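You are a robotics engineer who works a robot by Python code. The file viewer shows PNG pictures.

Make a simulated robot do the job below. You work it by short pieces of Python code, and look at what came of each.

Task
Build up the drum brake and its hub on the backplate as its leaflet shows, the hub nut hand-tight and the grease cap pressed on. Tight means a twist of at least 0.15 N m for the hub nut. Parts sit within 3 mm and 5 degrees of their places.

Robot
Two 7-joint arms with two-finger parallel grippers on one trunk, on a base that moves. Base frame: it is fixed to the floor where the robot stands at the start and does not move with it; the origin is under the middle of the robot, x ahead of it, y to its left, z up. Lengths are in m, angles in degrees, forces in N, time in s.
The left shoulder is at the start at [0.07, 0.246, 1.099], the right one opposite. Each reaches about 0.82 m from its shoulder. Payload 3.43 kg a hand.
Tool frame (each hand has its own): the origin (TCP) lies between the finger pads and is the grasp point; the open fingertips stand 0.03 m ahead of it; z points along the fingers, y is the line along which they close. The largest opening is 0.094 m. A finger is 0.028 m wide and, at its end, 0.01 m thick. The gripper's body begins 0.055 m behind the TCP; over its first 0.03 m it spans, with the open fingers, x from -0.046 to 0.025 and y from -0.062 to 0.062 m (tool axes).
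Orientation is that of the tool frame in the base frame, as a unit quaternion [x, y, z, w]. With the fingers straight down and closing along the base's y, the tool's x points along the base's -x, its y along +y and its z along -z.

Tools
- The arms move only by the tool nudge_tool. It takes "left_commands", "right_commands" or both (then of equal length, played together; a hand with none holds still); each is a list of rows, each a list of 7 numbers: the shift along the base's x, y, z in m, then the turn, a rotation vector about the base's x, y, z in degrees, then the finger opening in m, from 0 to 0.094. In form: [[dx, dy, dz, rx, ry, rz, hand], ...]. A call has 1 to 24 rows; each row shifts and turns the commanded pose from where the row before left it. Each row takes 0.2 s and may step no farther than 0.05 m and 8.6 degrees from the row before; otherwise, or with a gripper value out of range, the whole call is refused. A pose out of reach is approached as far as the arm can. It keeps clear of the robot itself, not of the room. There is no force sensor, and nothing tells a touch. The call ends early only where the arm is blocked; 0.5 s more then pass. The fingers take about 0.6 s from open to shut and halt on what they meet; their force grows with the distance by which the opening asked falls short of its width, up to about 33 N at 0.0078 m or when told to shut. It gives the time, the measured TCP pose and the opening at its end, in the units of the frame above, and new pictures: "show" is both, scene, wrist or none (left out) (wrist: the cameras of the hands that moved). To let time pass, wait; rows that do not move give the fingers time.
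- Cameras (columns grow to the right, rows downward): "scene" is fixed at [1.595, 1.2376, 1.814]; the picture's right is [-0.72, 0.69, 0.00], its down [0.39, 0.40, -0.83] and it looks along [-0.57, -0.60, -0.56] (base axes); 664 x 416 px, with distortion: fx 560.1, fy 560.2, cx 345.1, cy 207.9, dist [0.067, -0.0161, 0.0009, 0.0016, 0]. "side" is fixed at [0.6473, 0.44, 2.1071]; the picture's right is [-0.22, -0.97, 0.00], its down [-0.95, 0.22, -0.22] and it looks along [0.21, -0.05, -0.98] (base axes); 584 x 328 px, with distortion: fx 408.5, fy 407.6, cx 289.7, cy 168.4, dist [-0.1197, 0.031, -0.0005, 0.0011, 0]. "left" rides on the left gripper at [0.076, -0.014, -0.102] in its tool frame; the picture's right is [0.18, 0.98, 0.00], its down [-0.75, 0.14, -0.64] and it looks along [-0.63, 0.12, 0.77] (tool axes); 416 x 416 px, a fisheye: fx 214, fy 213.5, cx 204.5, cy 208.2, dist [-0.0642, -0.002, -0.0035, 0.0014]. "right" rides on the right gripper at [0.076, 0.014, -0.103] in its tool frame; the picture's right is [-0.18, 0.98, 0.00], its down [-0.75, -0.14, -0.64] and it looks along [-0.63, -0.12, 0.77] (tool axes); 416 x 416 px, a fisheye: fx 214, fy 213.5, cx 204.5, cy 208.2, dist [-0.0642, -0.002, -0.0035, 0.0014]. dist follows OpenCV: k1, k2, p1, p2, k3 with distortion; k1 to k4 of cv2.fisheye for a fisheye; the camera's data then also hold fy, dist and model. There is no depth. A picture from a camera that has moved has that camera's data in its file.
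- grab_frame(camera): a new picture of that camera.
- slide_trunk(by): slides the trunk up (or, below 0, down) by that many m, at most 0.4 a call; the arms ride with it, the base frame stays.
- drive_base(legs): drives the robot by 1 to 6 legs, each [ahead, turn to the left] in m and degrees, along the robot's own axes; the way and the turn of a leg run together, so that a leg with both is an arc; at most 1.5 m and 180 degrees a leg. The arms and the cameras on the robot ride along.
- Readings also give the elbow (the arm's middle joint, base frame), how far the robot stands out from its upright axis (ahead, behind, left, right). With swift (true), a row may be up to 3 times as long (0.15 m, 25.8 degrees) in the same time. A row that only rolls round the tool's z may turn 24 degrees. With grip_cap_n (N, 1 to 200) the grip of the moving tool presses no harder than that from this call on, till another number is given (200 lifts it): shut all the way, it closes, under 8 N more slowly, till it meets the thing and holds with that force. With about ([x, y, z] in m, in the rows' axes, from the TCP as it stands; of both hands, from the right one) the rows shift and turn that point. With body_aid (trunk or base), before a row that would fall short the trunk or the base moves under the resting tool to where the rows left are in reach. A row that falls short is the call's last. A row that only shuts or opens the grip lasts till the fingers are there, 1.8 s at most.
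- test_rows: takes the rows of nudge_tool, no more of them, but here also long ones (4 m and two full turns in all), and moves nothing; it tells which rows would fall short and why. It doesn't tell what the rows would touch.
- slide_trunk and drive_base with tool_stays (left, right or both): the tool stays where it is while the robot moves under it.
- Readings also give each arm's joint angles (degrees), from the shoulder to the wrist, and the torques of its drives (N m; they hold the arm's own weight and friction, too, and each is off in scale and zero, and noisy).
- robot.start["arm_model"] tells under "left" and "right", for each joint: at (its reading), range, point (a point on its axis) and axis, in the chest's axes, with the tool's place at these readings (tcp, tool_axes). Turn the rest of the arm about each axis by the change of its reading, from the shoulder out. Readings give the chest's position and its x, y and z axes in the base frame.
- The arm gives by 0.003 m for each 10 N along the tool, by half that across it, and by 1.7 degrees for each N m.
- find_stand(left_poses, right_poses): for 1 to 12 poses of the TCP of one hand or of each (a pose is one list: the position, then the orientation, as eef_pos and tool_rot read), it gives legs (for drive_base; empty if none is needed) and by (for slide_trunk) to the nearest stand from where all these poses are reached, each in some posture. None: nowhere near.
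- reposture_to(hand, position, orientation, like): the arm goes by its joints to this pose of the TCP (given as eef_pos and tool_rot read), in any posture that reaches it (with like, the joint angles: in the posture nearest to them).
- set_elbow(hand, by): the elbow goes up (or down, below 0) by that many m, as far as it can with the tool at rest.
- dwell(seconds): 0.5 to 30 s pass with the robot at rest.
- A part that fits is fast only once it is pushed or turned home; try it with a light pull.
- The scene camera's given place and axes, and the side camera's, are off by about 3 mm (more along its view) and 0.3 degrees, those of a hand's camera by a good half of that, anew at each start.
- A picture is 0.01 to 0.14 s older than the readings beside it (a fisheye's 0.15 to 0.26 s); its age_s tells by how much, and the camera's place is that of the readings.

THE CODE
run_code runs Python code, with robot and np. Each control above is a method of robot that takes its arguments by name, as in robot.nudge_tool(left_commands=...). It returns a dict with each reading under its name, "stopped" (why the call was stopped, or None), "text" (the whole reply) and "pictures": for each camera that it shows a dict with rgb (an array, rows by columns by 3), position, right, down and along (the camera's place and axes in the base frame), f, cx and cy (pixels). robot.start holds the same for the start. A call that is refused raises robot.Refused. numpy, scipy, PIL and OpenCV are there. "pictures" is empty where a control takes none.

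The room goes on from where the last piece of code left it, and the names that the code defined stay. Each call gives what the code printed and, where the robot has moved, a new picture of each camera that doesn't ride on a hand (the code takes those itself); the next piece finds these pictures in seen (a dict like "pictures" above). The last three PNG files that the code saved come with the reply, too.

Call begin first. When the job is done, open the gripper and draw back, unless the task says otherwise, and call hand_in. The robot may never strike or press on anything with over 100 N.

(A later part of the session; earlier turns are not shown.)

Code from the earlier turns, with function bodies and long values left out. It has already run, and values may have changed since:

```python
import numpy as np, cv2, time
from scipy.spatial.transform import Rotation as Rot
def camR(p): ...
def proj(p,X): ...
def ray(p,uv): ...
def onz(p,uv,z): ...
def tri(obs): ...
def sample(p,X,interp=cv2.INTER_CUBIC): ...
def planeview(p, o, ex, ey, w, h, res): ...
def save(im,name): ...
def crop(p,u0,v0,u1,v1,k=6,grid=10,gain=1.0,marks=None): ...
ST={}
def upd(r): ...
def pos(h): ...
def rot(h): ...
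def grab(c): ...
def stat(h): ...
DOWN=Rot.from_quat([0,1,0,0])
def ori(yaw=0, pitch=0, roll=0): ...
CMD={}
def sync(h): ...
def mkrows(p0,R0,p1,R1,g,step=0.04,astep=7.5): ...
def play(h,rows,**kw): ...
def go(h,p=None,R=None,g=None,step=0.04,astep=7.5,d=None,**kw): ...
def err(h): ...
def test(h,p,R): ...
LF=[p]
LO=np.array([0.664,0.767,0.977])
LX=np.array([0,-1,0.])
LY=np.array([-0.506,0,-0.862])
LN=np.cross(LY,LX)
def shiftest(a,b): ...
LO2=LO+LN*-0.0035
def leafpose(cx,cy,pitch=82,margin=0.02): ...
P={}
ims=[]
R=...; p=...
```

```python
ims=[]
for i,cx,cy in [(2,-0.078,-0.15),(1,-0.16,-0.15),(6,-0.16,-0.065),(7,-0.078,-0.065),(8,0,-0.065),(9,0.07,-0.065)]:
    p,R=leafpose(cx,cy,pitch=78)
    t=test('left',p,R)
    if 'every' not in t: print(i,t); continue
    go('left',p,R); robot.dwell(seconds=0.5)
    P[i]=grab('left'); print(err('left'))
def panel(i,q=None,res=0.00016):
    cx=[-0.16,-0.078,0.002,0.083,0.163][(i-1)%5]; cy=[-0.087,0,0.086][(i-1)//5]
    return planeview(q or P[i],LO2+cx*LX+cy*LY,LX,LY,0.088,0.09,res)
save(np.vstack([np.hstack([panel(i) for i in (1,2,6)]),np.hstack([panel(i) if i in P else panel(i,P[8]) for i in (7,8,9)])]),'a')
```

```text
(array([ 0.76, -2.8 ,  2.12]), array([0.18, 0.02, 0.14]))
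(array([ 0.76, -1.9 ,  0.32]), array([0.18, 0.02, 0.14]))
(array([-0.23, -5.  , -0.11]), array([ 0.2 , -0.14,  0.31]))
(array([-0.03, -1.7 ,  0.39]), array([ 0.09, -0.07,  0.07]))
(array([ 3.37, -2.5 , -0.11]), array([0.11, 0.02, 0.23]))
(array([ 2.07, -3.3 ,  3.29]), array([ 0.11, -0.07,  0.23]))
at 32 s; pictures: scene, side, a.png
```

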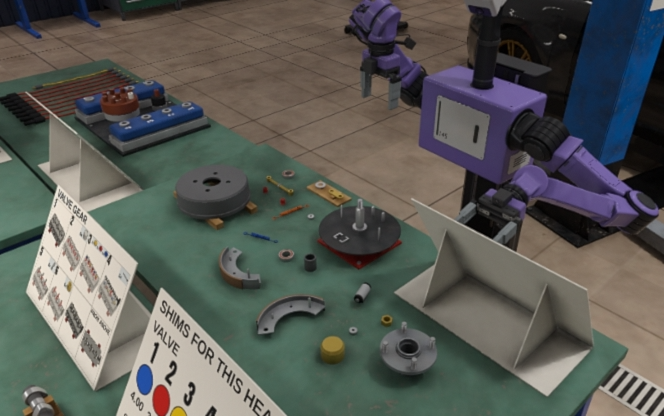

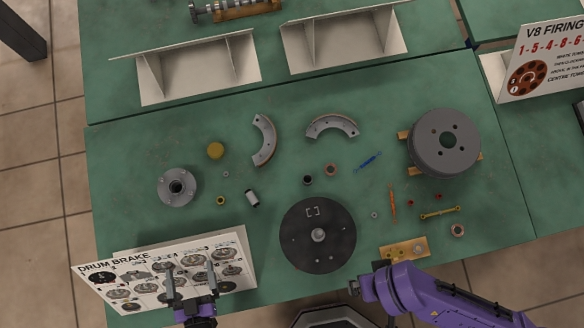

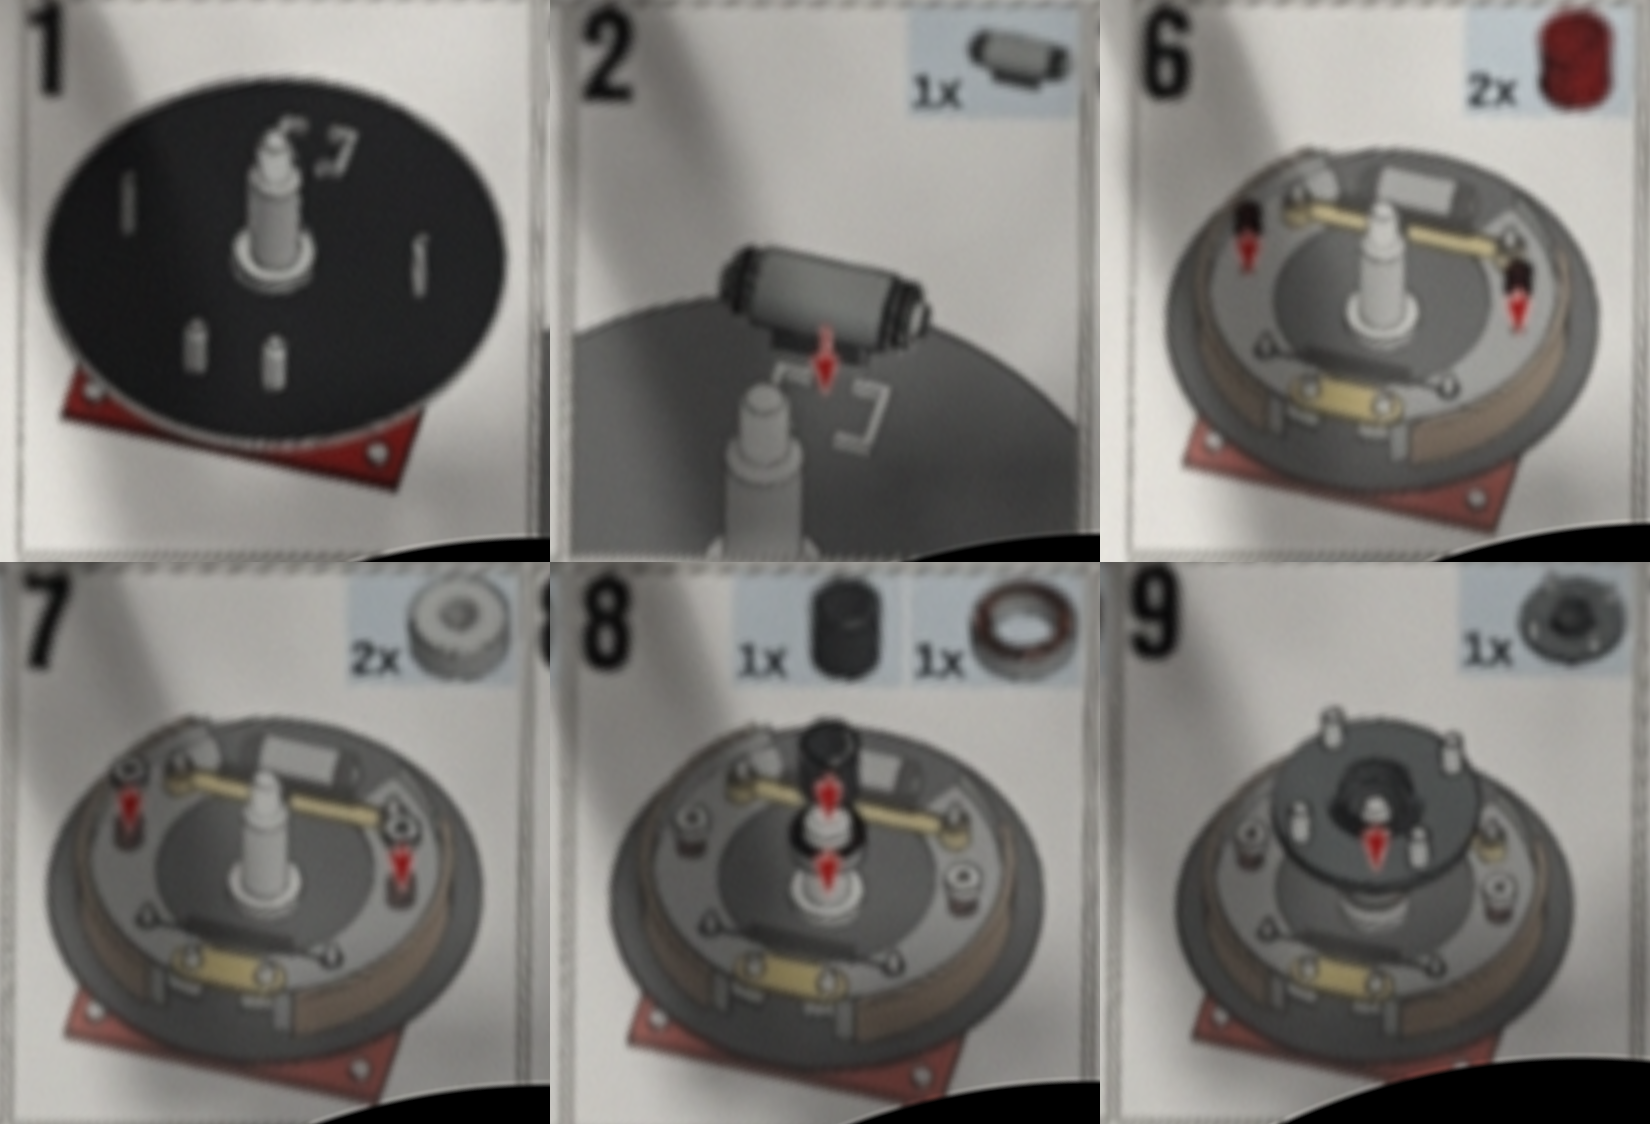

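```python
def lp(cx,cy,pitch,yaw=0,margin=0.022):
    R=ori(yaw,pitch)
    tips=np.array([[sx*0.014,sy*0.057,0.03] for sx in(-1,1) for sy in(-1,1)])
    p=LO2+cx*LX+cy*LY-R.apply([0,0,0.03])
    dmin=((p+R.apply(tips)-LO2)@LN).min()
    return p+LN*(margin-dmin),R
for a in [(0.15,-0.075,65,-15),(0.15,-0.075,60,0),(0.14,-0.07,70,-20)]:
    print(a,test('left',*lp(*a)))
a=(0.14,-0.07,65,-15)
if 'every' in test('left',*lp(*a)):
    go('left',d=LN*0.01); go('left',*lp(*a)); robot.dwell(seconds=0.5); P[10]=grab('left'); print(err('left'))
go('left',d=LN*0.015)
go('left',*lp(0.03,0.0,60,-15,0.03)); robot.dwell(seconds=0.5); P[13]=grab('left'); print(err('left'))
go('left',*lp(-0.15,0.01,70,0)); robot.dwell(seconds=0.5); P[11]=grab('left'); print(err('left'))
a=np.hstack([panel(10),panel(11)])
b=planeview(P[13],LO2+0.04*LX+0.088*LY,LX,LY,0.33,0.1,0.0003)
save(a,'a');save(b,'b')
```

```text
(0.15, -0.075, 65, -15) every row is in reach
(0.15, -0.075, 60, 0) every row is in reach
(0.14, -0.07, 70, -20) every row is in reach
(array([ 2.14, -2.94,  3.23]), array([-0.11, -0.18, -0.05]))
(array([ 0.36, -4.02,  2.4 ]), array([ 0.01, -0.01,  0.28]))
(array([-0.82, -0.2 ,  2.02]), array([-0.09,  0.11, -0.07]))
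at 39 s; pictures: scene, side, a.png, b.png
```

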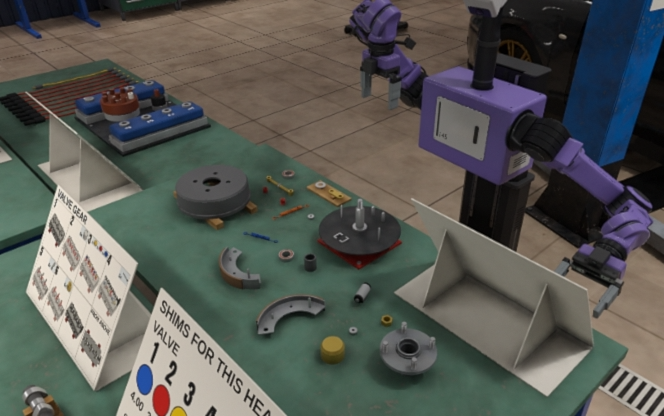

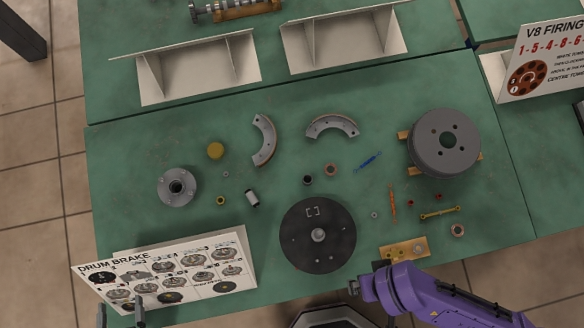

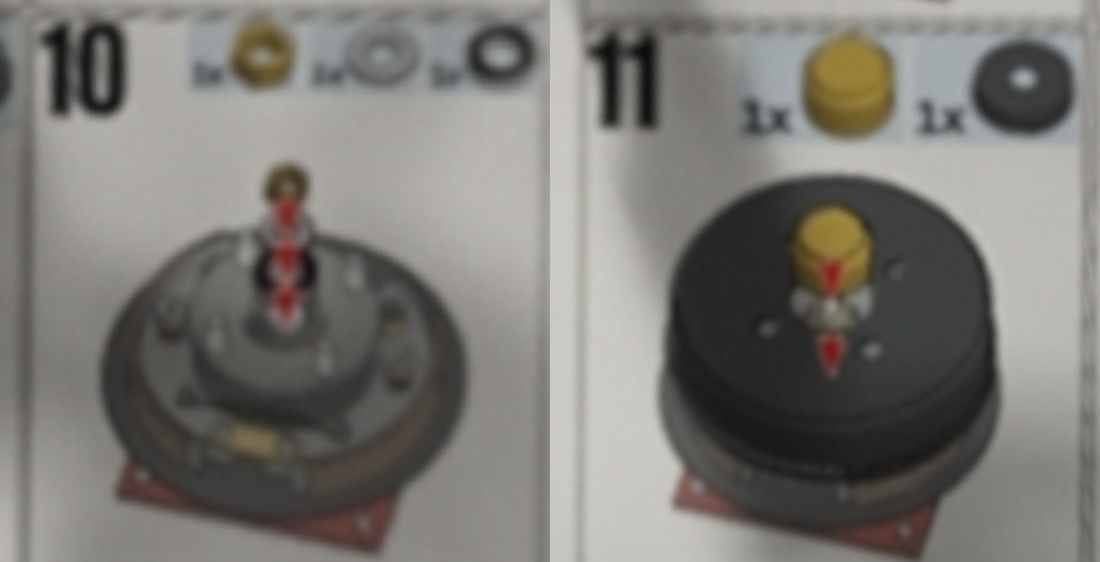

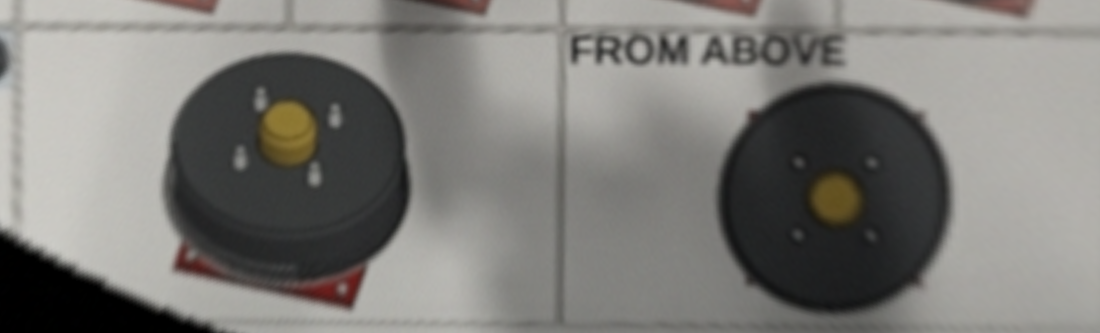

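```python
go('left',d=LN*0.05)
print(test('left',[0.44,0.88,0.98],ori(-20,10)))
go('left',[0.44,0.88,0.98],ori(-20,10)); stat('left')
p=grab('left'); save(crop(p,0,0,416,416,2,40),'a')
```

```text
every row is in reach
left [0.4383 0.882  0.9832] rv [ -1.8 -10.  -19.8] grip 0.0942 J [97.0, 128.3, 99.3, 122.2, -42.4, -117.4, 17.6] stopped None
at 43 s; pictures: scene, side, a.png
```

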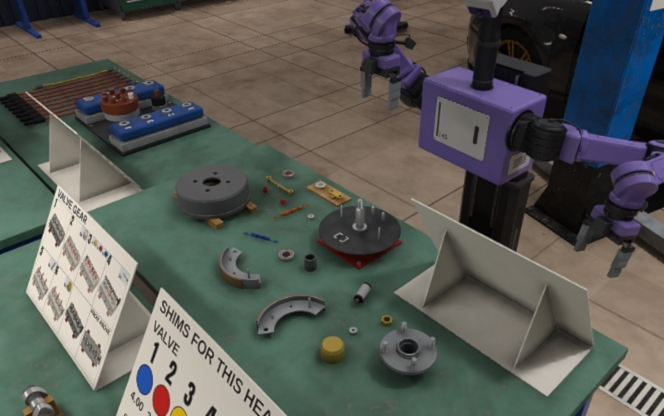

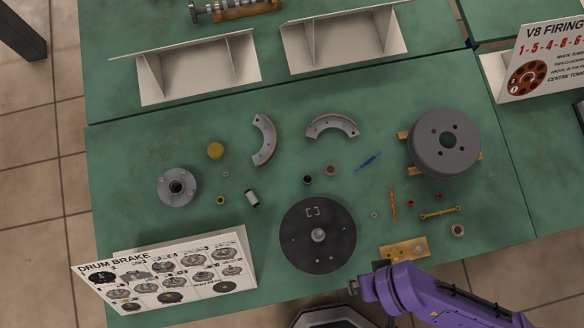

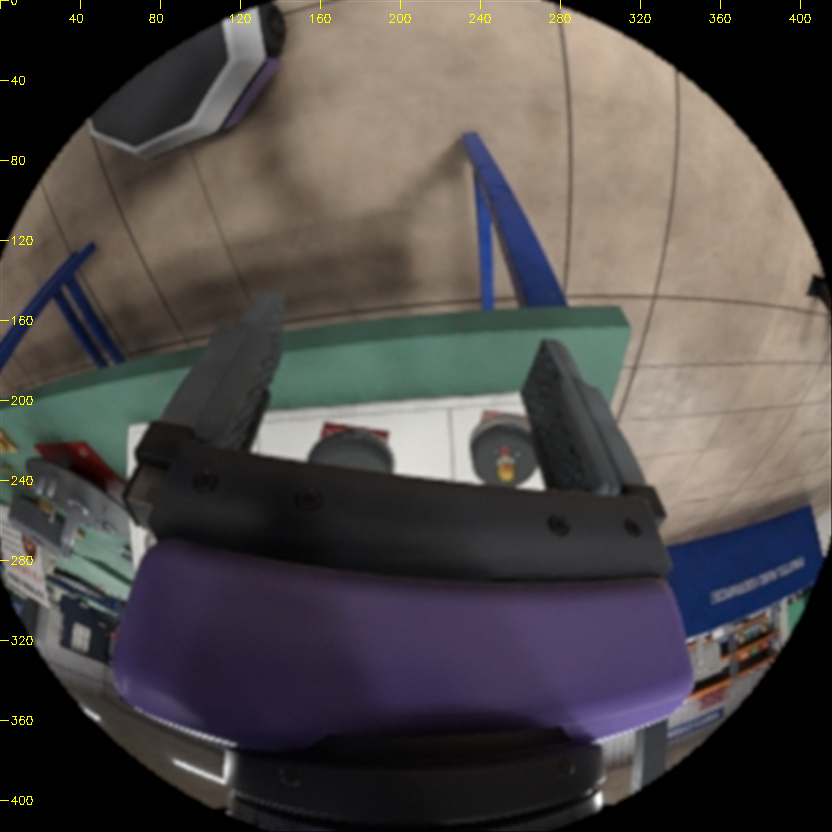

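```python
go('left',[0.48,0.75,1.15],ori(-20,0)); go('left',[0.50,0.56,1.17],ori(-20,0)); stat('left'); print(ST['left_elbow'])
go('right',[0.50,0.15,1.15],ori(20,0)); stat('right'); print(ST['right_elbow'])
r=upd(robot.slide_trunk(by=0.10))
r=upd(robot.drive_base(legs=[[0,3.4],[0.17,0]]))
print(r['text']); sync('left');sync('right')
```

```text
left [0.4751 0.7609 1.1246] rv [ -0.5  -1.4 -19.7] grip 0.0942 J [69.9, 101.9, 147.8, 120.1, 10.3, -165.0, 85.9] stopped None
[0.2127, 0.8839, 1.1387]
right [0.5418 0.227  1.2074] rv [ 0.1 -0.2  4.5] grip 0.0939 J [146.2, 31.5, 72.6, 94.1, 93.1, 126.1, -172.4] stopped None
[0.3453, -0.0328, 1.3107]
clock: 51.0
left_eef_pos: [0.6272, 0.7781, 1.2236]
left_tool_rot: [0.144, 0.989, -0.004, 0.018]
left_grip_width: 0.0942
left_joint angles: [71.3, 101.9, 146.6, 120.2, 9.6, -164.3, 85.3]
left_joint torques: [3.56, 4.69, 6.17, -2.22, -0.14, 0.03, -0.13]
left_elbow: [0.3598, 0.8873, 1.2361]
right_eef_pos: [0.7218, 0.2518, 1.3088]
right_tool_rot: [-0.068, 0.998, 0.001, 0.002]
right_grip_width: 0.0939
right_joint angles: [145.4, 31.4, 73.7, 93.7, 92.0, 127.1, -172.6]
right_joint torques: [9.82, 0.4, 5.3, -5.21, 0.03, 0.12, -0.06]
right_elbow: [0.5465, -0.0193, 1.4094]
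trunk travel left (down, up): [-0.778, 0.062]
robot x, y, heading: [0.3196, 0.3534, -0.3]
stands out: [0.457, 0.272, 0.602, 0.446]
chest position: [0.3195, 0.3531, 1.1988]
chest axes: [[1.0, -0.0022, 0.0012], [0.0022, 1.0, -0.0001], [-0.0012, 0.0001, 1.0]]
at 51 s; pictures: scene, side
```

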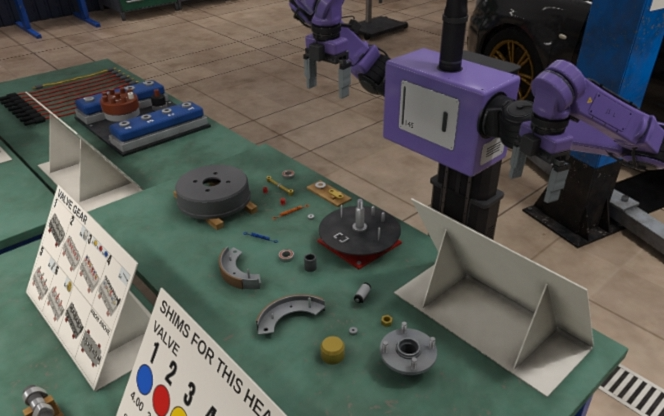

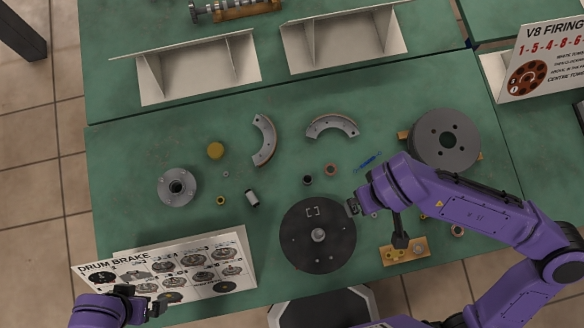

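```python
lib4 = r'''
AM=robot.start['arm_model']
def chest():
    A=np.array(ST['chest axes'],float); U,_,Vt=np.linalg.svd(A); A=U@Vt
    return np.array(ST['chest position'],float),A.T
def fk(h,q,ch=None,allp=False):
    m=AM[h]; R=np.eye(3); t=np.zeros(3); pts=[];axs=[]
    for i in range(7):
        a=np.array(m['axis'][i]); a=a/np.linalg.norm(a); p=np.array(m['point'][i])
        pts.append(R@p+t); axs.append(R@a)
        th=np.radians(q[i]-m['at'][i]); K=np.array([[0,-a[2],a[1]],[a[2],0,-a[0]],[-a[1],a[0],0]])
        Ri=np.eye(3)+np.sin(th)*K+(1-np.cos(th))*K@K
        t=t+R@(p-Ri@p); R=R@Ri
    c,C=ch if ch is not None else chest()
    P=c+C@(R@np.array(m['tcp'])+t); T=C@R@np.array(m['tool_axes']).T
    if allp: return P,T,np.array(pts)@C.T+c,np.array(axs)@C.T
    return P,T
def ik(h,p,R,q0,ch=None,it=60):
    q=np.array(q0,float); rg=np.array(AM[h]['range']); Rm=R.as_matrix()
    for k in range(it):
        P,T,pts,axs=fk(h,q,ch,True)
        e=np.r_[np.asarray(p)-P,0.25*Rot.from_matrix(Rm@T.T).as_rotvec()]
        if np.linalg.norm(e)<2e-4: return q,True
        J=np.vstack([np.cross(axs,P-pts).T,0.25*axs.T])
        dq=np.degrees(J.T@np.linalg.solve(J@J.T+2e-4*np.eye(6),e))
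        dq*=min(1,20/np.abs(dq).max()); q=np.clip(q+dq,rg[:,0],rg[:,1])
    return q,False
def margin(h,q):
    rg=np.array(AM[h]['range']); return np.minimum(q-rg[:,0],rg[:,1]-q)
def postures(h,p,R,n=80,ch=None,seed=0):
    rg=np.array(AM[h]['range']); g=np.random.default_rng(seed); out=[]
    for i in range(n):
        q,ok=ik(h,p,R,g.uniform(rg[:,0],rg[:,1]),ch)
        if ok: out.append(q)
    out.sort(key=lambda q:-margin(h,q).min())
    return out
class Short(Exception): pass
def play(h,rows,tol=0.008,**kw):
    r=None
    for i in range(0,len(rows),24):
        rr=rows[i:i+24]
        r=upd(robot.nudge_tool(**{h+'_commands':rr},**kw))
        c=CMD[h]
        for w in rr:
            c['p']=c['p']+np.array(w[:3]); c['R']=Rot.from_rotvec(w[3:6],degrees=True)*c['R']; c['g']=w[6]
        extra=[l for l in r['text'].split('\n') if not any(l.startswith(k) for k in ('clock','left_','right_','trunk travel','robot x','stands out','chest'))]
        if extra: print('TEXT',extra)
        e=err(h)
        if r['stopped'] or extra or np.linalg.norm(e[0])>tol*1000 or np.linalg.norm(e[1])>3:
            print('STOPPED',r['stopped'],e); stat(h); 
            if r['stopped'] or extra: sync(h)
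            raise Short()
    return r
'''
open('lib4.py','w').write(lib4); exec(lib4)
for h in('left','right'):
    Pp,T=fk(h,ST[h+'_joint angles']); print(Pp-pos(h),(Rot.from_matrix(T)*rot(h).inv()).as_rotvec(degrees=True))
for h,yaws in(('right',(0,45,90)),('left',(0,-45,-90))):
  for yaw in yaws:
    print(h,yaw)
    qs=postures(h,[0.693,0.349,0.93],ori(yaw))
    shown=[]
    for q in qs:
        if all(np.abs(q-s).max()>50 for s in shown) and len(shown)<5:
            shown.append(q); print('  ',np.round(q),round(margin(h,q).min()),'elbow',fk(h,q,None,True)[2][3])
```

```text
[-0.0091 -0.0003  0.0027] [-0.0138 -0.2998  0.1475]
[-0.0095 -0.0009  0.0034] [ 0.0764 -0.4214 -0.0269]
right 0
   [  93.   22.   74.  111.   61.   90. -117.] 33 elbow [0.6598 0.026  1.206 ]
   [  61.   22.  103.  111.  -70. -126.  128.] 33 elbow [0.6279 0.0233 1.0698]
   [126.   2.  45. 111. -46. -50.  93.] 25 elbow [0.6263 0.1166 1.3532]
   [  53.   20.  111.  111.    8.  136. -151.] 21 elbow [0.6117 0.0338 1.0373]
   [ 137.  -11.   36.  111.  139.   37. -128.] 12 elbow [0.586  0.1807 1.3902]
right 45
   [  56.   21.  107.  111.  -70. -131.   84.] 33 elbow [0.6199 0.0282 1.0528]
   [126.   2.  45. 111. -45. -50.  48.] 25 elbow [0.6256 0.1179 1.3542]
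   [ 45.  17. 118. 111.  -9. 148. 150.] 16 elbow [0.5926 0.0489 1.0075]
   [  99.   19.   68.  111.   69.   82. -159.] 13 elbow [0.66   0.0356 1.236 ]
   [ 137.  -11.   36.  111.  138.   37. -172.] 0 elbow [0.587  0.1792 1.3897]
right 90
   [ 60.  22. 104. 111.  21. 126. 129.] 33 elbow [0.6272 0.0238 1.0682]
   [  80.   24.   86.  111.  -69. -103.   30.] 33 elbow [0.6531 0.017  1.1511]
   [127.   1.  45. 111. -44. -49.   2.] 24 elbow [0.6238 0.1212 1.3569]
   [131.  -3.  41. 111. 119.  44. 153.] 19 elbow [0.6111 0.1424 1.3717]
   [  39.   13.  123.  111.  -64. -161.   53.] 3 elbow [0.5746 0.0651 0.9854]
left 0
   [  61.   21.  103.  110.  -70. -125.  128.] 34 elbow [0.6315 0.6754 1.0702]
   [ 106.   16.   63.  110.   77.   75. -112.] 34 elbow [0.6601 0.6506 1.2641]
   [126.   1.  46. 110. -45. -51.  94.] 24 elbow [0.6279 0.583  1.3519]
   [  53.   19.  111.  110.    7.  136. -151.] 21 elbow [0.6147 0.6649 1.0369]
   [ 138.  -13.   36.  110.  141.   37. -128.] 10 elbow [0.5849 0.5177 1.3896]
left -45
   [  75.   23.   91.  110.  -69. -109.   78.] 34 elbow [0.6514 0.6821 1.1277]
   [126.   1.  46. 110. -45. -50.  48.] 24 elbow [0.6273 0.5819 1.3529]
   [ 45.  15. 118. 110.  -9. 148. 151.] 16 elbow [0.5951 0.6497 1.007 ]
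   [  99.   18.   69.  110.   68.   83. -159.] 13 elbow [0.663  0.6641 1.2324]
   [ 137.  -12.   37.  110.  139.   38. -172.] 0 elbow [0.587  0.5205 1.3885]
left -90
   [ 86.  22.  81. 110. -67. -97.  29.] 34 elbow [0.6604 0.6787 1.175 ]
   [ 60.  21. 104. 110.  20. 127. 129.] 34 elbow [0.6298 0.6744 1.0664]
   [131.  -4.  42. 110. 120.  44. 153.] 19 elbow [0.6119 0.5571 1.3708]
   [138. -14.  36. 110. -18. -37. -21.] 9 elbow [0.5817 0.5134 1.3911]
   [  39.   12.  123.  110.  -64. -162.   54.] 2 elbow [0.576  0.6329 0.9843]
at 51 s; pictures: none, as the robot has not moved
```

```python
def pathcheck(h,q1,n=11):
    q0=np.array(ST[h+'_joint angles'])
    for s in np.linspace(0,1,n):
        Pp,T,pts,_=fk(h,q0+(q1-q0)*s,None,True)
        print(round(s,1),'tcp',np.round(Pp,2),'wrist',np.round(pts[5],2),'elbow',np.round(pts[3],2))
qL,ok=ik('left',[0.72,0.62,1.30],ori(-30),[130,20,50,100,-50,-70,80]); print(qL,ok); pathcheck('left',qL)
qR,ok=ik('right',[0.72,0.10,1.25],ori(30),[130,20,50,100,-50,-70,80]); print(qR,ok); pathcheck('right',qR)
```

```text
[ 163.046    49.5452   48.3166  100.0686    1.8109 -131.0802   56.8024] True
0.0 tcp [0.62 0.78 1.23] wrist [0.61 0.78 1.42] elbow [0.35 0.89 1.24]
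0.1 tcp [0.63 0.76 1.22] wrist [0.63 0.78 1.41] elbow [0.37 0.89 1.22]
0.2 tcp [0.65 0.74 1.22] wrist [0.65 0.77 1.4 ] elbow [0.4  0.89 1.22]
0.3 tcp [0.67 0.71 1.22] wrist [0.67 0.76 1.41] elbow [0.42 0.89 1.22]
0.4 tcp [0.68 0.68 1.23] wrist [0.69 0.73 1.41] elbow [0.45 0.88 1.23]
0.5 tcp [0.69 0.66 1.24] wrist [0.71 0.71 1.42] elbow [0.47 0.87 1.25]
0.6 tcp [0.7  0.64 1.25] wrist [0.72 0.68 1.43] elbow [0.48 0.86 1.27]
0.7 tcp [0.7  0.62 1.26] wrist [0.72 0.66 1.44] elbow [0.49 0.85 1.3 ]
0.8 tcp [0.71 0.61 1.27] wrist [0.73 0.64 1.46] elbow [0.49 0.84 1.33]
0.9 tcp [0.72 0.61 1.28] wrist [0.72 0.62 1.47] elbow [0.48 0.82 1.36]
1.0 tcp [0.72 0.62 1.3 ] wrist [0.72 0.62 1.49] elbow [0.46 0.8  1.39]
[ 158.988    52.4409   49.1895  107.8299   -7.5297 -121.5263   55.2024] True
0.0 tcp [0.71 0.25 1.31] wrist [0.71 0.25 1.5 ] elbow [ 0.53 -0.02  1.41]
0.1 tcp [0.81 0.24 1.33] wrist [0.71 0.23 1.5 ] elbow [ 0.53 -0.03  1.41]
0.2 tcp [0.87 0.24 1.39] wrist [0.72 0.22 1.49] elbow [ 0.52 -0.04  1.41]
0.3 tcp [0.9  0.25 1.45] wrist [0.72 0.2  1.49] elbow [ 0.51 -0.05  1.4 ]
0.4 tcp [0.88 0.28 1.5 ] wrist [0.72 0.19 1.48] elbow [ 0.51 -0.06  1.4 ]
0.5 tcp [0.84 0.31 1.51] wrist [0.72 0.17 1.48] elbow [ 0.5  -0.07  1.4 ]
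0.6 tcp [0.79 0.33 1.48] wrist [0.72 0.16 1.47] elbow [ 0.49 -0.08  1.39]
0.7 tcp [0.75 0.32 1.42] wrist [0.72 0.14 1.46] elbow [ 0.49 -0.09  1.39]
0.8 tcp [0.72 0.28 1.34] wrist [0.72 0.13 1.46] elbow [ 0.48 -0.09  1.38]
0.9 tcp [0.71 0.2  1.28] wrist [0.72 0.11 1.45] elbow [ 0.47 -0.1   1.38]
1.0 tcp [0.72 0.1  1.25] wrist [0.72 0.1  1.44] elbow [ 0.47 -0.11  1.37]
at 51 s; pictures: none, as the robot has not moved
```

```python
def repost(h,p,R,like):
    r=upd(robot.reposture_to(hand=h,position=list(map(float,p)),orientation=list(map(float,R.as_quat())),like=list(map(float,like))))
    CMD[h].update(p=np.array(p,float),R=R); stat(h); print(err(h),ST[h+'_elbow'])
repost('right',[0.72,0.10,1.25],ori(30),qR)
repost('left',[0.72,0.62,1.30],ori(-30),qL)
go('right',[0.69,0.25,1.10],ori(0)); stat('right'); print(err('right'),ST['right_elbow'])
```

```text
right [0.7199 0.0999 1.2498] rv [ 0.  -0.1 29.9] grip 0.0939 J [152.8, 57.0, 59.0, 109.8, -6.7, -128.3, 63.5] stopped None
(array([-0.1, -0.1, -0.2]), array([ 0.03, -0.11, -0.09])) [0.485, -0.1202, 1.3486]
left [0.7215 0.6199 1.3006] rv [  0.1   0.1 -30. ] grip 0.0942 J [161.7, 52.4, 52.6, 102.0, 2.9, -134.8, 62.1] stopped None
(array([ 1.5, -0.1,  0.6]), array([ 0.14,  0.08, -0.02])) [0.469, 0.8137, 1.3781]
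TEXT ["right joints allow a turn about the tool's z of: [110.0, -330.0]"]
STOPPED None (array([-2.4,  0.3,  0.2]), array([ 0.  , -0.11, -0.  ]))
right [0.6876 0.2503 1.1002] rv [ 0.  -0.1  0. ] grip 0.0939 J [139.9, 37.0, 58.5, 125.1, -31.2, -85.8, 96.3] stopped None
Traceback (most recent call last):
  File "code15", line 7, in <module>
    go('right',[0.69,0.25,1.10],ori(0)); stat('right'); print(err('right'),ST['right_elbow'])
    ~~^^^^^^^^^^^^^^^^^^^^^^^^^^^^^^^^^
Short
at 62 s; pictures: scene, side
```

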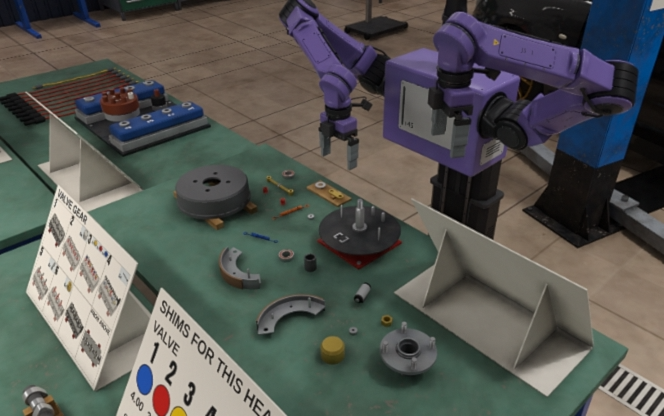

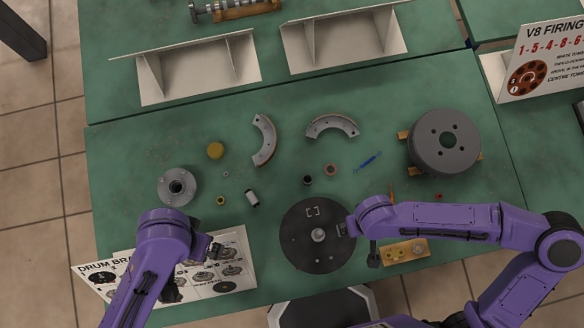

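```python
lib5 = r'''
LOG=[]
def play(h,rows,tol=0.009,**kw):
    r=None
    for i in range(0,len(rows),24):
        rr=rows[i:i+24]
        r=upd(robot.nudge_tool(**{h+'_commands':rr},**kw))
        c=CMD[h]
        for w in rr:
            c['p']=c['p']+np.array(w[:3]); c['R']=Rot.from_rotvec(w[3:6],degrees=True)*c['R']; c['g']=w[6]
        extra=[l for l in r['text'].split('\n') if 'joints allow' not in l and not any(l.startswith(k) for k in ('clock','left_','right_','trunk travel','robot x','stands out','chest'))]
        if extra: print('TEXT',extra)
        e=err(h); LOG.append((h,c['p'].copy(),e[0],e[1],list(ST[h+'_joint angles']),ST['clock']))
        if r['stopped'] or extra or np.linalg.norm(e[0])>tol*1000 or np.linalg.norm(e[1])>4:
            print('STOPPED',r['stopped'],e); stat(h); 
            if r['stopped']: sync(h)
            raise Short()
    return r
def look(h,wait=0.5):
    if wait: upd(robot.dwell(seconds=wait))
    p=grab(h); p['cp']=CMD[h]['p'].copy(); p['cq']=CMD[h]['R'].as_quat(); p['J']=list(ST[h+'_joint angles']); p['t']=ST['clock']; p['tau']=list(ST[h+'_joint torques'])
    return p
def top(p,c,z,w,h=None,res=0.0002,grid=0.01,gain=1.0,marks=None):
    # top view: up = +x, left = +y
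    h=h or w
    im=planeview(p,[c[0],c[1],z],[0,-1,0],[-1,0,0],w,h,res)
    if gain!=1.0: im=(255*(im/255.)**(1/gain)).astype(np.uint8)
    im=np.ascontiguousarray(im); H,W=im.shape[:2]
    f=lambda x,y:(int(round((c[1]-y)/res+(W-1)/2)),int(round((c[0]-x)/res+(H-1)/2)))
    if grid:
        for y in np.arange(np.ceil((c[1]-w/2)/grid),(c[1]+w/2)/grid)*grid:
            u=f(0,y)[0]; cv2.line(im,(u,0),(u,7),(255,255,0),1); cv2.putText(im,'%d'%round(y*1000),(u-12,19),0,0.36,(255,255,0),1)
        for x in np.arange(np.ceil((c[0]-h/2)/grid),(c[0]+h/2)/grid)*grid:
            v=f(x,0)[1]; cv2.line(im,(0,v),(7,v),(255,255,0),1); cv2.putText(im,'%d'%round(x*1000),(9,v+4),0,0.36,(255,255,0),1)
    if marks is not None:
        for m in marks:
            if len(m)>2 and m[2]>0: cv2.circle(im,f(m[0],m[1]),int(round(m[2]/res)),(255,0,255),1)
            else: cv2.drawMarker(im,f(m[0],m[1]),(255,0,255),cv2.MARKER_CROSS,9,1)
    return im
'''
open('lib5.py','w').write(lib5); exec(lib5)
V=[]
go('right',[0.76,0.335,1.06],ori(0)); V.append(look('right')); print(err('right'))
for i in range(3):
    q=look('right'); print(q['position'],q['tcp'],q['J'],np.abs(q['rgb'].astype(float)-V[0]['rgb']).mean())
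save(crop(V[0],0,0,416,260,3,20),'a')
```

```text
(array([ 1. ,  1. , -0.3]), array([0.23, 0.11, 0.  ]))
[0.6861 0.3507 1.1624] [0.761  0.3359 1.0598] [127.1, 16.7, 59.8, 102.4, -33.5, -80.8, 92.4] 5.993410610823472
[0.6861 0.3506 1.1624] [0.7611 0.3358 1.0598] [127.1, 16.7, 59.8, 102.4, -33.5, -80.8, 92.4] 3.914091392381657
[0.6861 0.3506 1.1624] [0.761  0.3358 1.0598] [127.1, 16.7, 59.8, 102.4, -33.5, -80.8, 92.4] 6.817390517135109
at 65 s; pictures: scene, side, a.png
```

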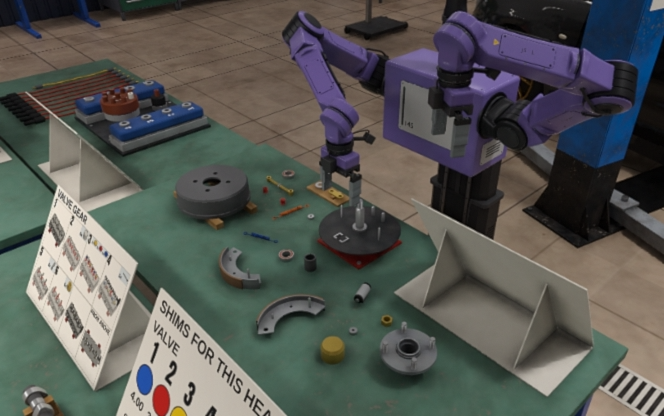

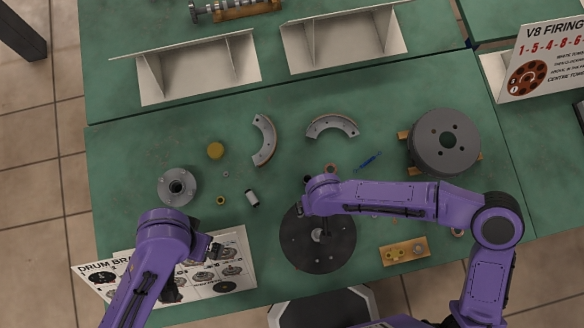

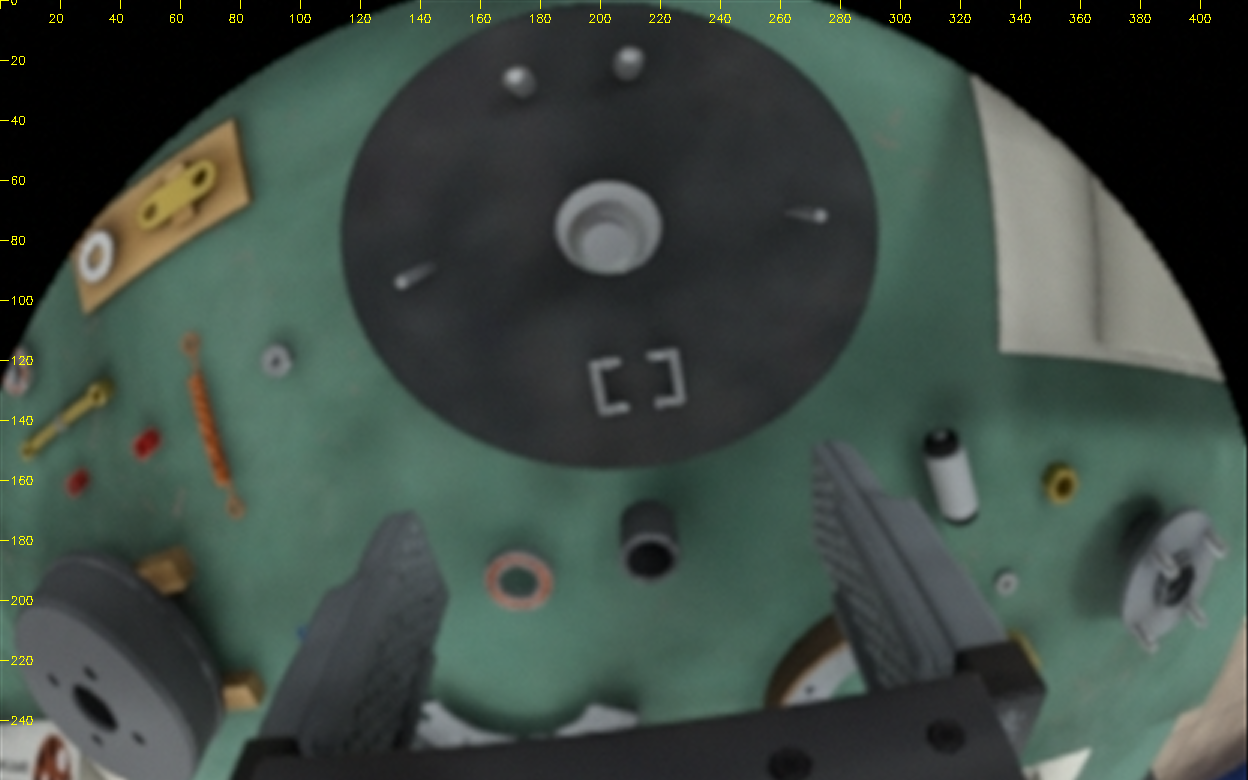

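```python
def gray(p): return cv2.cvtColor(p['rgb'],cv2.COLOR_RGB2GRAY).astype(np.float32)
def pshift(a,b,u,v,r=15):
    A=gray(a)[v-r:v+r,u-r:u+r];B=gray(b)[v-r-6:v+r+6,u-r-6:u+r+6]
    W=np.array([[1,0,6],[0,1,6]],np.float32)
    cc,W=cv2.findTransformECC(A,B,W,cv2.MOTION_TRANSLATION,(3,100,1e-6),None,1)
    return W[:,2]-6
p0=CMD['right']['p'].copy()
for d in ([0.02,0,0],[-0.02,0,0],[0,0.02,0],[0,-0.02,0],[0,0,0.03],[0,0,0.03],[0.002,0,0],[0.0,0.002,0],[0,0,0]):
    go('right',p0+d); go('right',p0); q=look('right')
    print(d,err('right'),pshift(V[0],q,212,127,22).round(2),pshift(V[0],q,92,120,10).round(2),q['J'])
```

```text
[0.02, 0, 0] (array([ 2. , -1.6,  0.3]), array([0.  , 0.23, 0.  ])) [ 1.93 -0.51] [ 1.38 -0.74] [127.0, 17.1, 59.9, 102.6, -33.7, -81.0, 92.4]
[-0.02, 0, 0] (array([-0.2, -1.5, -0.4]), array([0.  , 0.11, 0.  ])) [ 2.04 -0.41] [ 1.43 -0.62] [127.1, 17.2, 59.9, 102.7, -33.6, -81.1, 92.4]
[0, 0.02, 0] (array([ 2.2, -0.4, -0.8]), array([0.11, 0.11, 0.11])) [ 0.57 -1.28] [ 0.36 -1.18] [126.5, 17.0, 60.2, 102.2, -33.9, -81.4, 92.6]
[0, -0.02, 0] (array([ 2.4,  0.2, -0.4]), array([0.11, 0.23, 0.  ])) [ 0.85 -1.31] [ 0.51 -1.24] [126.4, 17.1, 60.3, 102.1, -34.0, -81.5, 92.7]
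[0, 0, 0.03] (array([ 3.9,  1.7, -2.1]), array([0.11, 0.23, 0.  ])) [-1.1 -1. ] [-1.12 -0.81] [126.8, 16.4, 59.9, 101.8, -33.5, -81.0, 92.3]
[0, 0, 0.03] (array([ 3.6, -0.9, -1.1]), array([0.11, 0.23, 0.  ])) [ 1.38 -1.03] [ 0.5  -1.08] [126.4, 17.3, 60.4, 102.3, -34.1, -81.6, 92.8]
[0.002, 0, 0] (array([ 1.7, -2.3,  1.2]), array([0.11, 0.23, 0.  ])) [ 1.08 -1.28] [ 0.59 -1.22] [126.5, 17.2, 60.4, 102.2, -33.9, -81.6, 92.7]
[0.0, 0.002, 0] (array([ 1.5, -0.6, -0.4]), array([0.11, 0.23, 0.  ])) [ 0.62 -0.68] [ 0.4  -0.64] [126.6, 17.1, 60.3, 102.3, -33.9, -81.4, 92.8]
[0, 0, 0] (array([ 1.5, -0.6, -0.4]), array([0.11, 0.23, 0.  ])) [ 0.61 -0.63] [ 0.35 -0.6 ] [126.6, 17.1, 60.4, 102.3, -33.9, -81.4, 92.8]
at 83 s; pictures: scene, side
```

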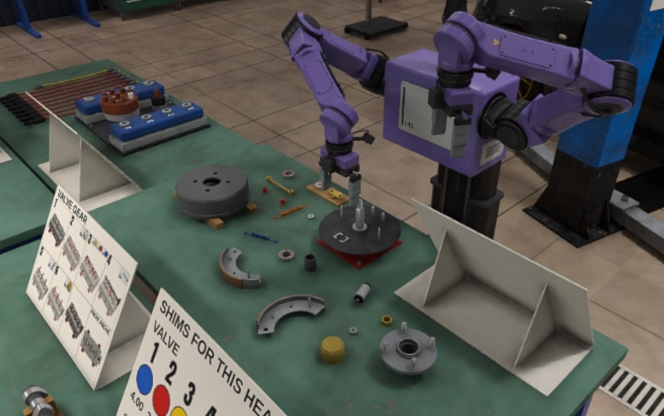

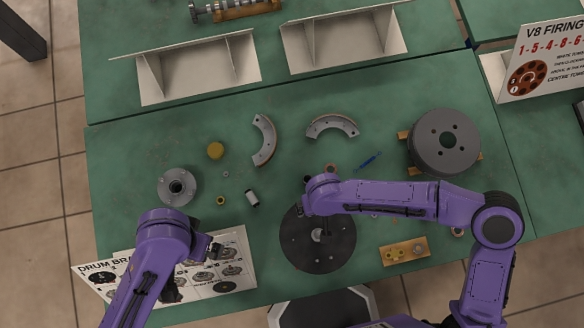

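```python
ref=look('right')
def meas(q):
    s=pshift(ref,q,212,127,22)
    a=onz(ref,(212,127),0.897); b=onz(ref,np.array((212,127))+s,0.897)
    return np.round((a-b)[:2]*1000,2)
acc=np.zeros(3)
for d in [[0,0.0005,0]]*5+[[0,-0.0005,0]]*5+[[0.0005,0,0]]*5+[[-0.0005,0,0]]*5:
    go('right',d=d); acc+=d; q=look('right')
    print(np.round(acc*1000,1),'img',meas(q),'read',np.round((q['tcp']-ref['tcp'])*1000,1),q['J'])
```

```text
[0.  0.5 0. ] img [-0.65  0.76] read [ 0.2  1.7 -0.3] [126.6, 16.9, 60.4, 102.3, -33.9, -81.4, 92.9]
[0. 1. 0.] img [-0.6   0.83] read [ 0.2  1.8 -0.3] [126.6, 16.9, 60.4, 102.3, -33.9, -81.4, 92.9]
[0.  1.5 0. ] img [0.07 1.69] read [ 0.3  1.2 -0.8] [126.5, 16.7, 60.4, 102.0, -33.8, -81.4, 92.8]
[0. 2. 0.] img [0.19 1.81] read [ 0.4  1.3 -0.9] [126.5, 16.7, 60.4, 102.0, -33.8, -81.4, 92.8]
[0.  2.5 0. ] img [0.17 1.83] read [ 0.4  1.3 -0.9] [126.5, 16.7, 60.4, 102.0, -33.8, -81.4, 92.8]
[0. 2. 0.] img [0.26 1.96] read [ 0.8  3.1 -0.2] [126.5, 16.7, 60.3, 101.9, -33.8, -81.3, 92.8]
[0.  1.5 0. ] img [1.42 1.36] read [ 1.6  1.9 -0.6] [126.5, 16.7, 60.3, 101.8, -33.7, -81.5, 92.6]
[0. 1. 0.] img [0.84 0.76] read [ 1.2  1.2 -0.5] [126.6, 16.8, 60.3, 102.0, -33.7, -81.4, 92.6]
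[0.  0.5 0. ] img [0.82 0.7 ] read [ 1.2  1.2 -0.5] [126.6, 16.9, 60.3, 102.0, -33.7, -81.4, 92.6]
[0. 0. 0.] img [ 0.92 -0.62] read [ 1.6  0.8 -0.6] [126.7, 17.1, 60.2, 102.2, -33.8, -81.4, 92.5]
[0.5 0.  0. ] img [ 0.96 -0.66] read [ 1.6  0.8 -0.6] [126.6, 17.1, 60.2, 102.2, -33.8, -81.4, 92.5]
[1. 0. 0.] img [1.73 0.23] read [2.  0.5 0.7] [126.6, 16.9, 60.2, 101.9, -33.7, -81.4, 92.5]
[1.5 0.  0. ] img [2.21 0.41] read [1.8 1.1 0.7] [126.6, 16.8, 60.2, 101.8, -33.6, -81.5, 92.5]
[2. 0. 0.] img [2.17 0.4 ] read [1.8 1.1 0.6] [126.6, 16.8, 60.2, 101.8, -33.6, -81.5, 92.5]
[2.5 0.  0. ] img [ 2.98 -0.15] read [4.2 0.5 1. ] [126.6, 16.9, 60.2, 101.7, -33.6, -81.6, 92.3]
[2. 0. 0.] img [ 2.97 -0.18] read [4.2 0.5 1. ] [126.6, 16.9, 60.2, 101.7, -33.6, -81.6, 92.3]
[1.5 0.  0. ] img [ 2.92 -0.18] read [4.2 0.5 1. ] [126.6, 16.9, 60.2, 101.7, -33.6, -81.6, 92.3]
[1. 0. 0.] img [ 2.36 -0.49] read [ 2.7 -0.1 -0.8] [126.6, 16.9, 60.1, 101.8, -33.7, -81.4, 92.3]
[0.5 0.  0. ] img [ 2.39 -0.43] read [ 2.7 -0.1 -0.8] [126.6, 16.9, 60.1, 101.8, -33.7, -81.4, 92.3]
[0. 0. 0.] img [ 1.05 -0.36] read [ 2.1  0.6 -1.5] [126.7, 16.9, 60.1, 102.1, -33.7, -81.3, 92.4]
at 101 s; pictures: scene, side
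```

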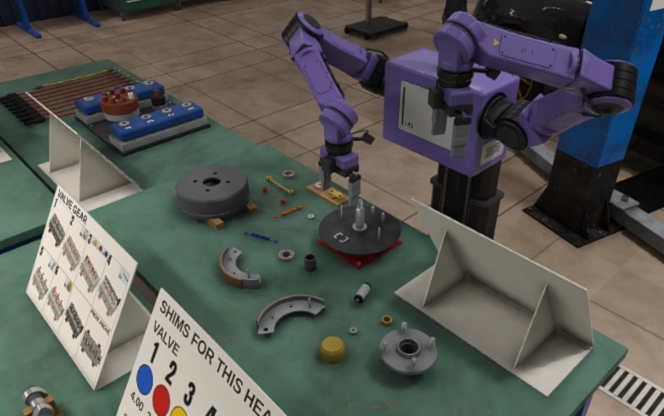

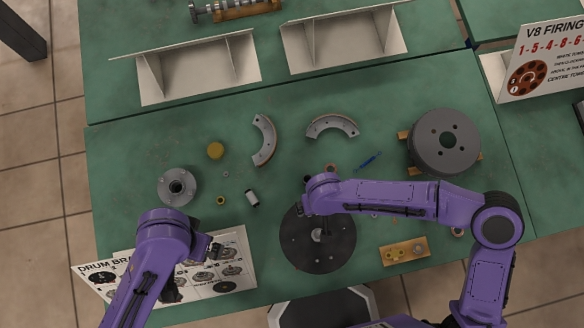

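```python
def campose(c,yaw,z,back=0.0,pitch=0,h='right'):
    # put the camera above c (xy), 'back' behind it; TCP at height z
    R=ori(yaw,pitch); off=R.apply([0.076,0.014 if h=='right' else -0.014,-0.103])
    f=np.array([np.cos(np.radians(yaw)),np.sin(np.radians(yaw))])
    xy=np.array(c[:2])-f*back-off[:2]
    return np.array([xy[0],xy[1],z]),R
PC=np.array([0.693,0.349])
V=[]
for yaw,z,back,pitch in [(0,1.06,0.03,0),(0,1.04,0.08,0),(-40,1.05,0.04,0),(40,1.05,0.04,0),(90,1.05,0.03,0),(90,1.04,0.10,0),(90,1.06,0.16,25),(135,1.05,0.04,0),(180,1.05,0.04,0),(180,1.04,0.09,0),(90,1.15,0.05,0),(0,1.15,0.05,0)]:
    p,R=campose(PC,yaw,z,back,pitch)
    cy=(CMD['right']['R']*DOWN.inv()).as_euler('zyx',degrees=True)[0]
    t=test('right',p,R)
    if 'every' not in t: print(yaw,t); continue
    go('right',p,R); V.append(look('right')); print(yaw,p,err('right'),V[-1]['J'],ST['right_elbow'])
save(np.vstack([np.hstack([cv2.resize(v['rgb'][:270],None,fx=1,fy=1) for v in V[i:i+4]]) for i in range(0,len(V)-3,4)]),'a')
```

```text
0 [0.739 0.335 1.06 ] (array([ 1.4, -0.9, -0.6]), array([0.11, 0.23, 0.  ])) [128.1, 18.1, 60.7, 106.8, -34.5, -80.1, 95.2] [0.621, 0.043, 1.3661]
0 [0.689 0.335 1.04 ] (array([1.9, 0.9, 0.4]), array([0.11, 0.23, 0.  ])) [130.2, 18.3, 60.2, 116.9, -38.6, -73.8, 101.1] [0.6177, 0.0345, 1.3707]
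-40 [0.7116 0.3151 1.05  ] (array([3.12, 0.06, 0.3 ]), array([0.29, 0.14, 0.12])) [138.2, 17.0, 51.9, 114.9, -31.2, -69.0, 128.9] [0.593, 0.0416, 1.3958]
40 [0.7296 0.3614 1.05  ] (array([2.52, 1.88, 0.1 ]), array([-0.04,  0.11, -0.01])) [119.7, 16.4, 68.5, 104.8, -39.3, -86.1, 63.9] [0.6421, 0.0512, 1.3296]
90 [0.707 0.395 1.05 ] (array([ 2. ,  0. , -0.5]), array([-0.32,  0.  , -0.16])) [110.2, 13.3, 78.7, 103.9, -43.4, -95.4, 25.9] [0.663, 0.0667, 1.293]
90 [0.707 0.325 1.04 ] (array([ 0.9, -1.7, -2.6]), array([-0.32,  0.  , -0.32])) [109.3, 27.3, 77.2, 114.9, -47.0, -95.8, 23.5] [0.6501, -0.0024, 1.2792]
90 [0.707  0.3014 1.06  ] (array([ 1.7 , -0.81, -0.4 ]), array([-0.35,  0.23, -0.28])) [99.0, 49.4, 86.8, 125.4, -54.6, -77.7, 6.4] [0.5976, -0.0973, 1.2299]
135 [0.6774 0.3844 1.05  ] (array([ 2.26, -0.66,  0.3 ]), array([-0.03, -0.36, -0.39])) [105.4, 17.0, 84.3, 111.3, -45.7, -100.7, -10.9] [0.6626, 0.0482, 1.2679]
180 [0.657 0.363 1.05 ] (array([ 2.6,  0.7, -1. ]), array([ 0.11, -0.23, -0.46])) [96.7, 21.7, 91.7, 118.5, -47.1, -110.3, -47.1] [0.6686, 0.0273, 1.2303]
180 [0.707 0.363 1.04 ] (array([ 0.4,  0.1, -0.5]), array([-0.  , -0.11,  0.  ])) [93.5, 21.2, 91.9, 109.9, -49.4, -112.0, -54.8] [0.67, 0.0261, 1.2145]
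90 [0.707 0.375 1.15 ] (array([ 2.2, -1.8,  1.2]), array([-0.  , -0.16,  0.  ])) [124.8, 17.2, 79.9, 102.4, -25.9, -101.9, 22.1] [0.6272, 0.0487, 1.3552]
0 [0.719 0.335 1.15 ] (array([ 2.7, -0.6,  0.2]), array([-0.11,  0.11,  0.  ])) [146.1, 15.7, 57.1, 105.3, -13.9, -84.8, 88.3] [0.5651, 0.0498, 1.4264]
at 129 s; pictures: scene, side, a.png
```

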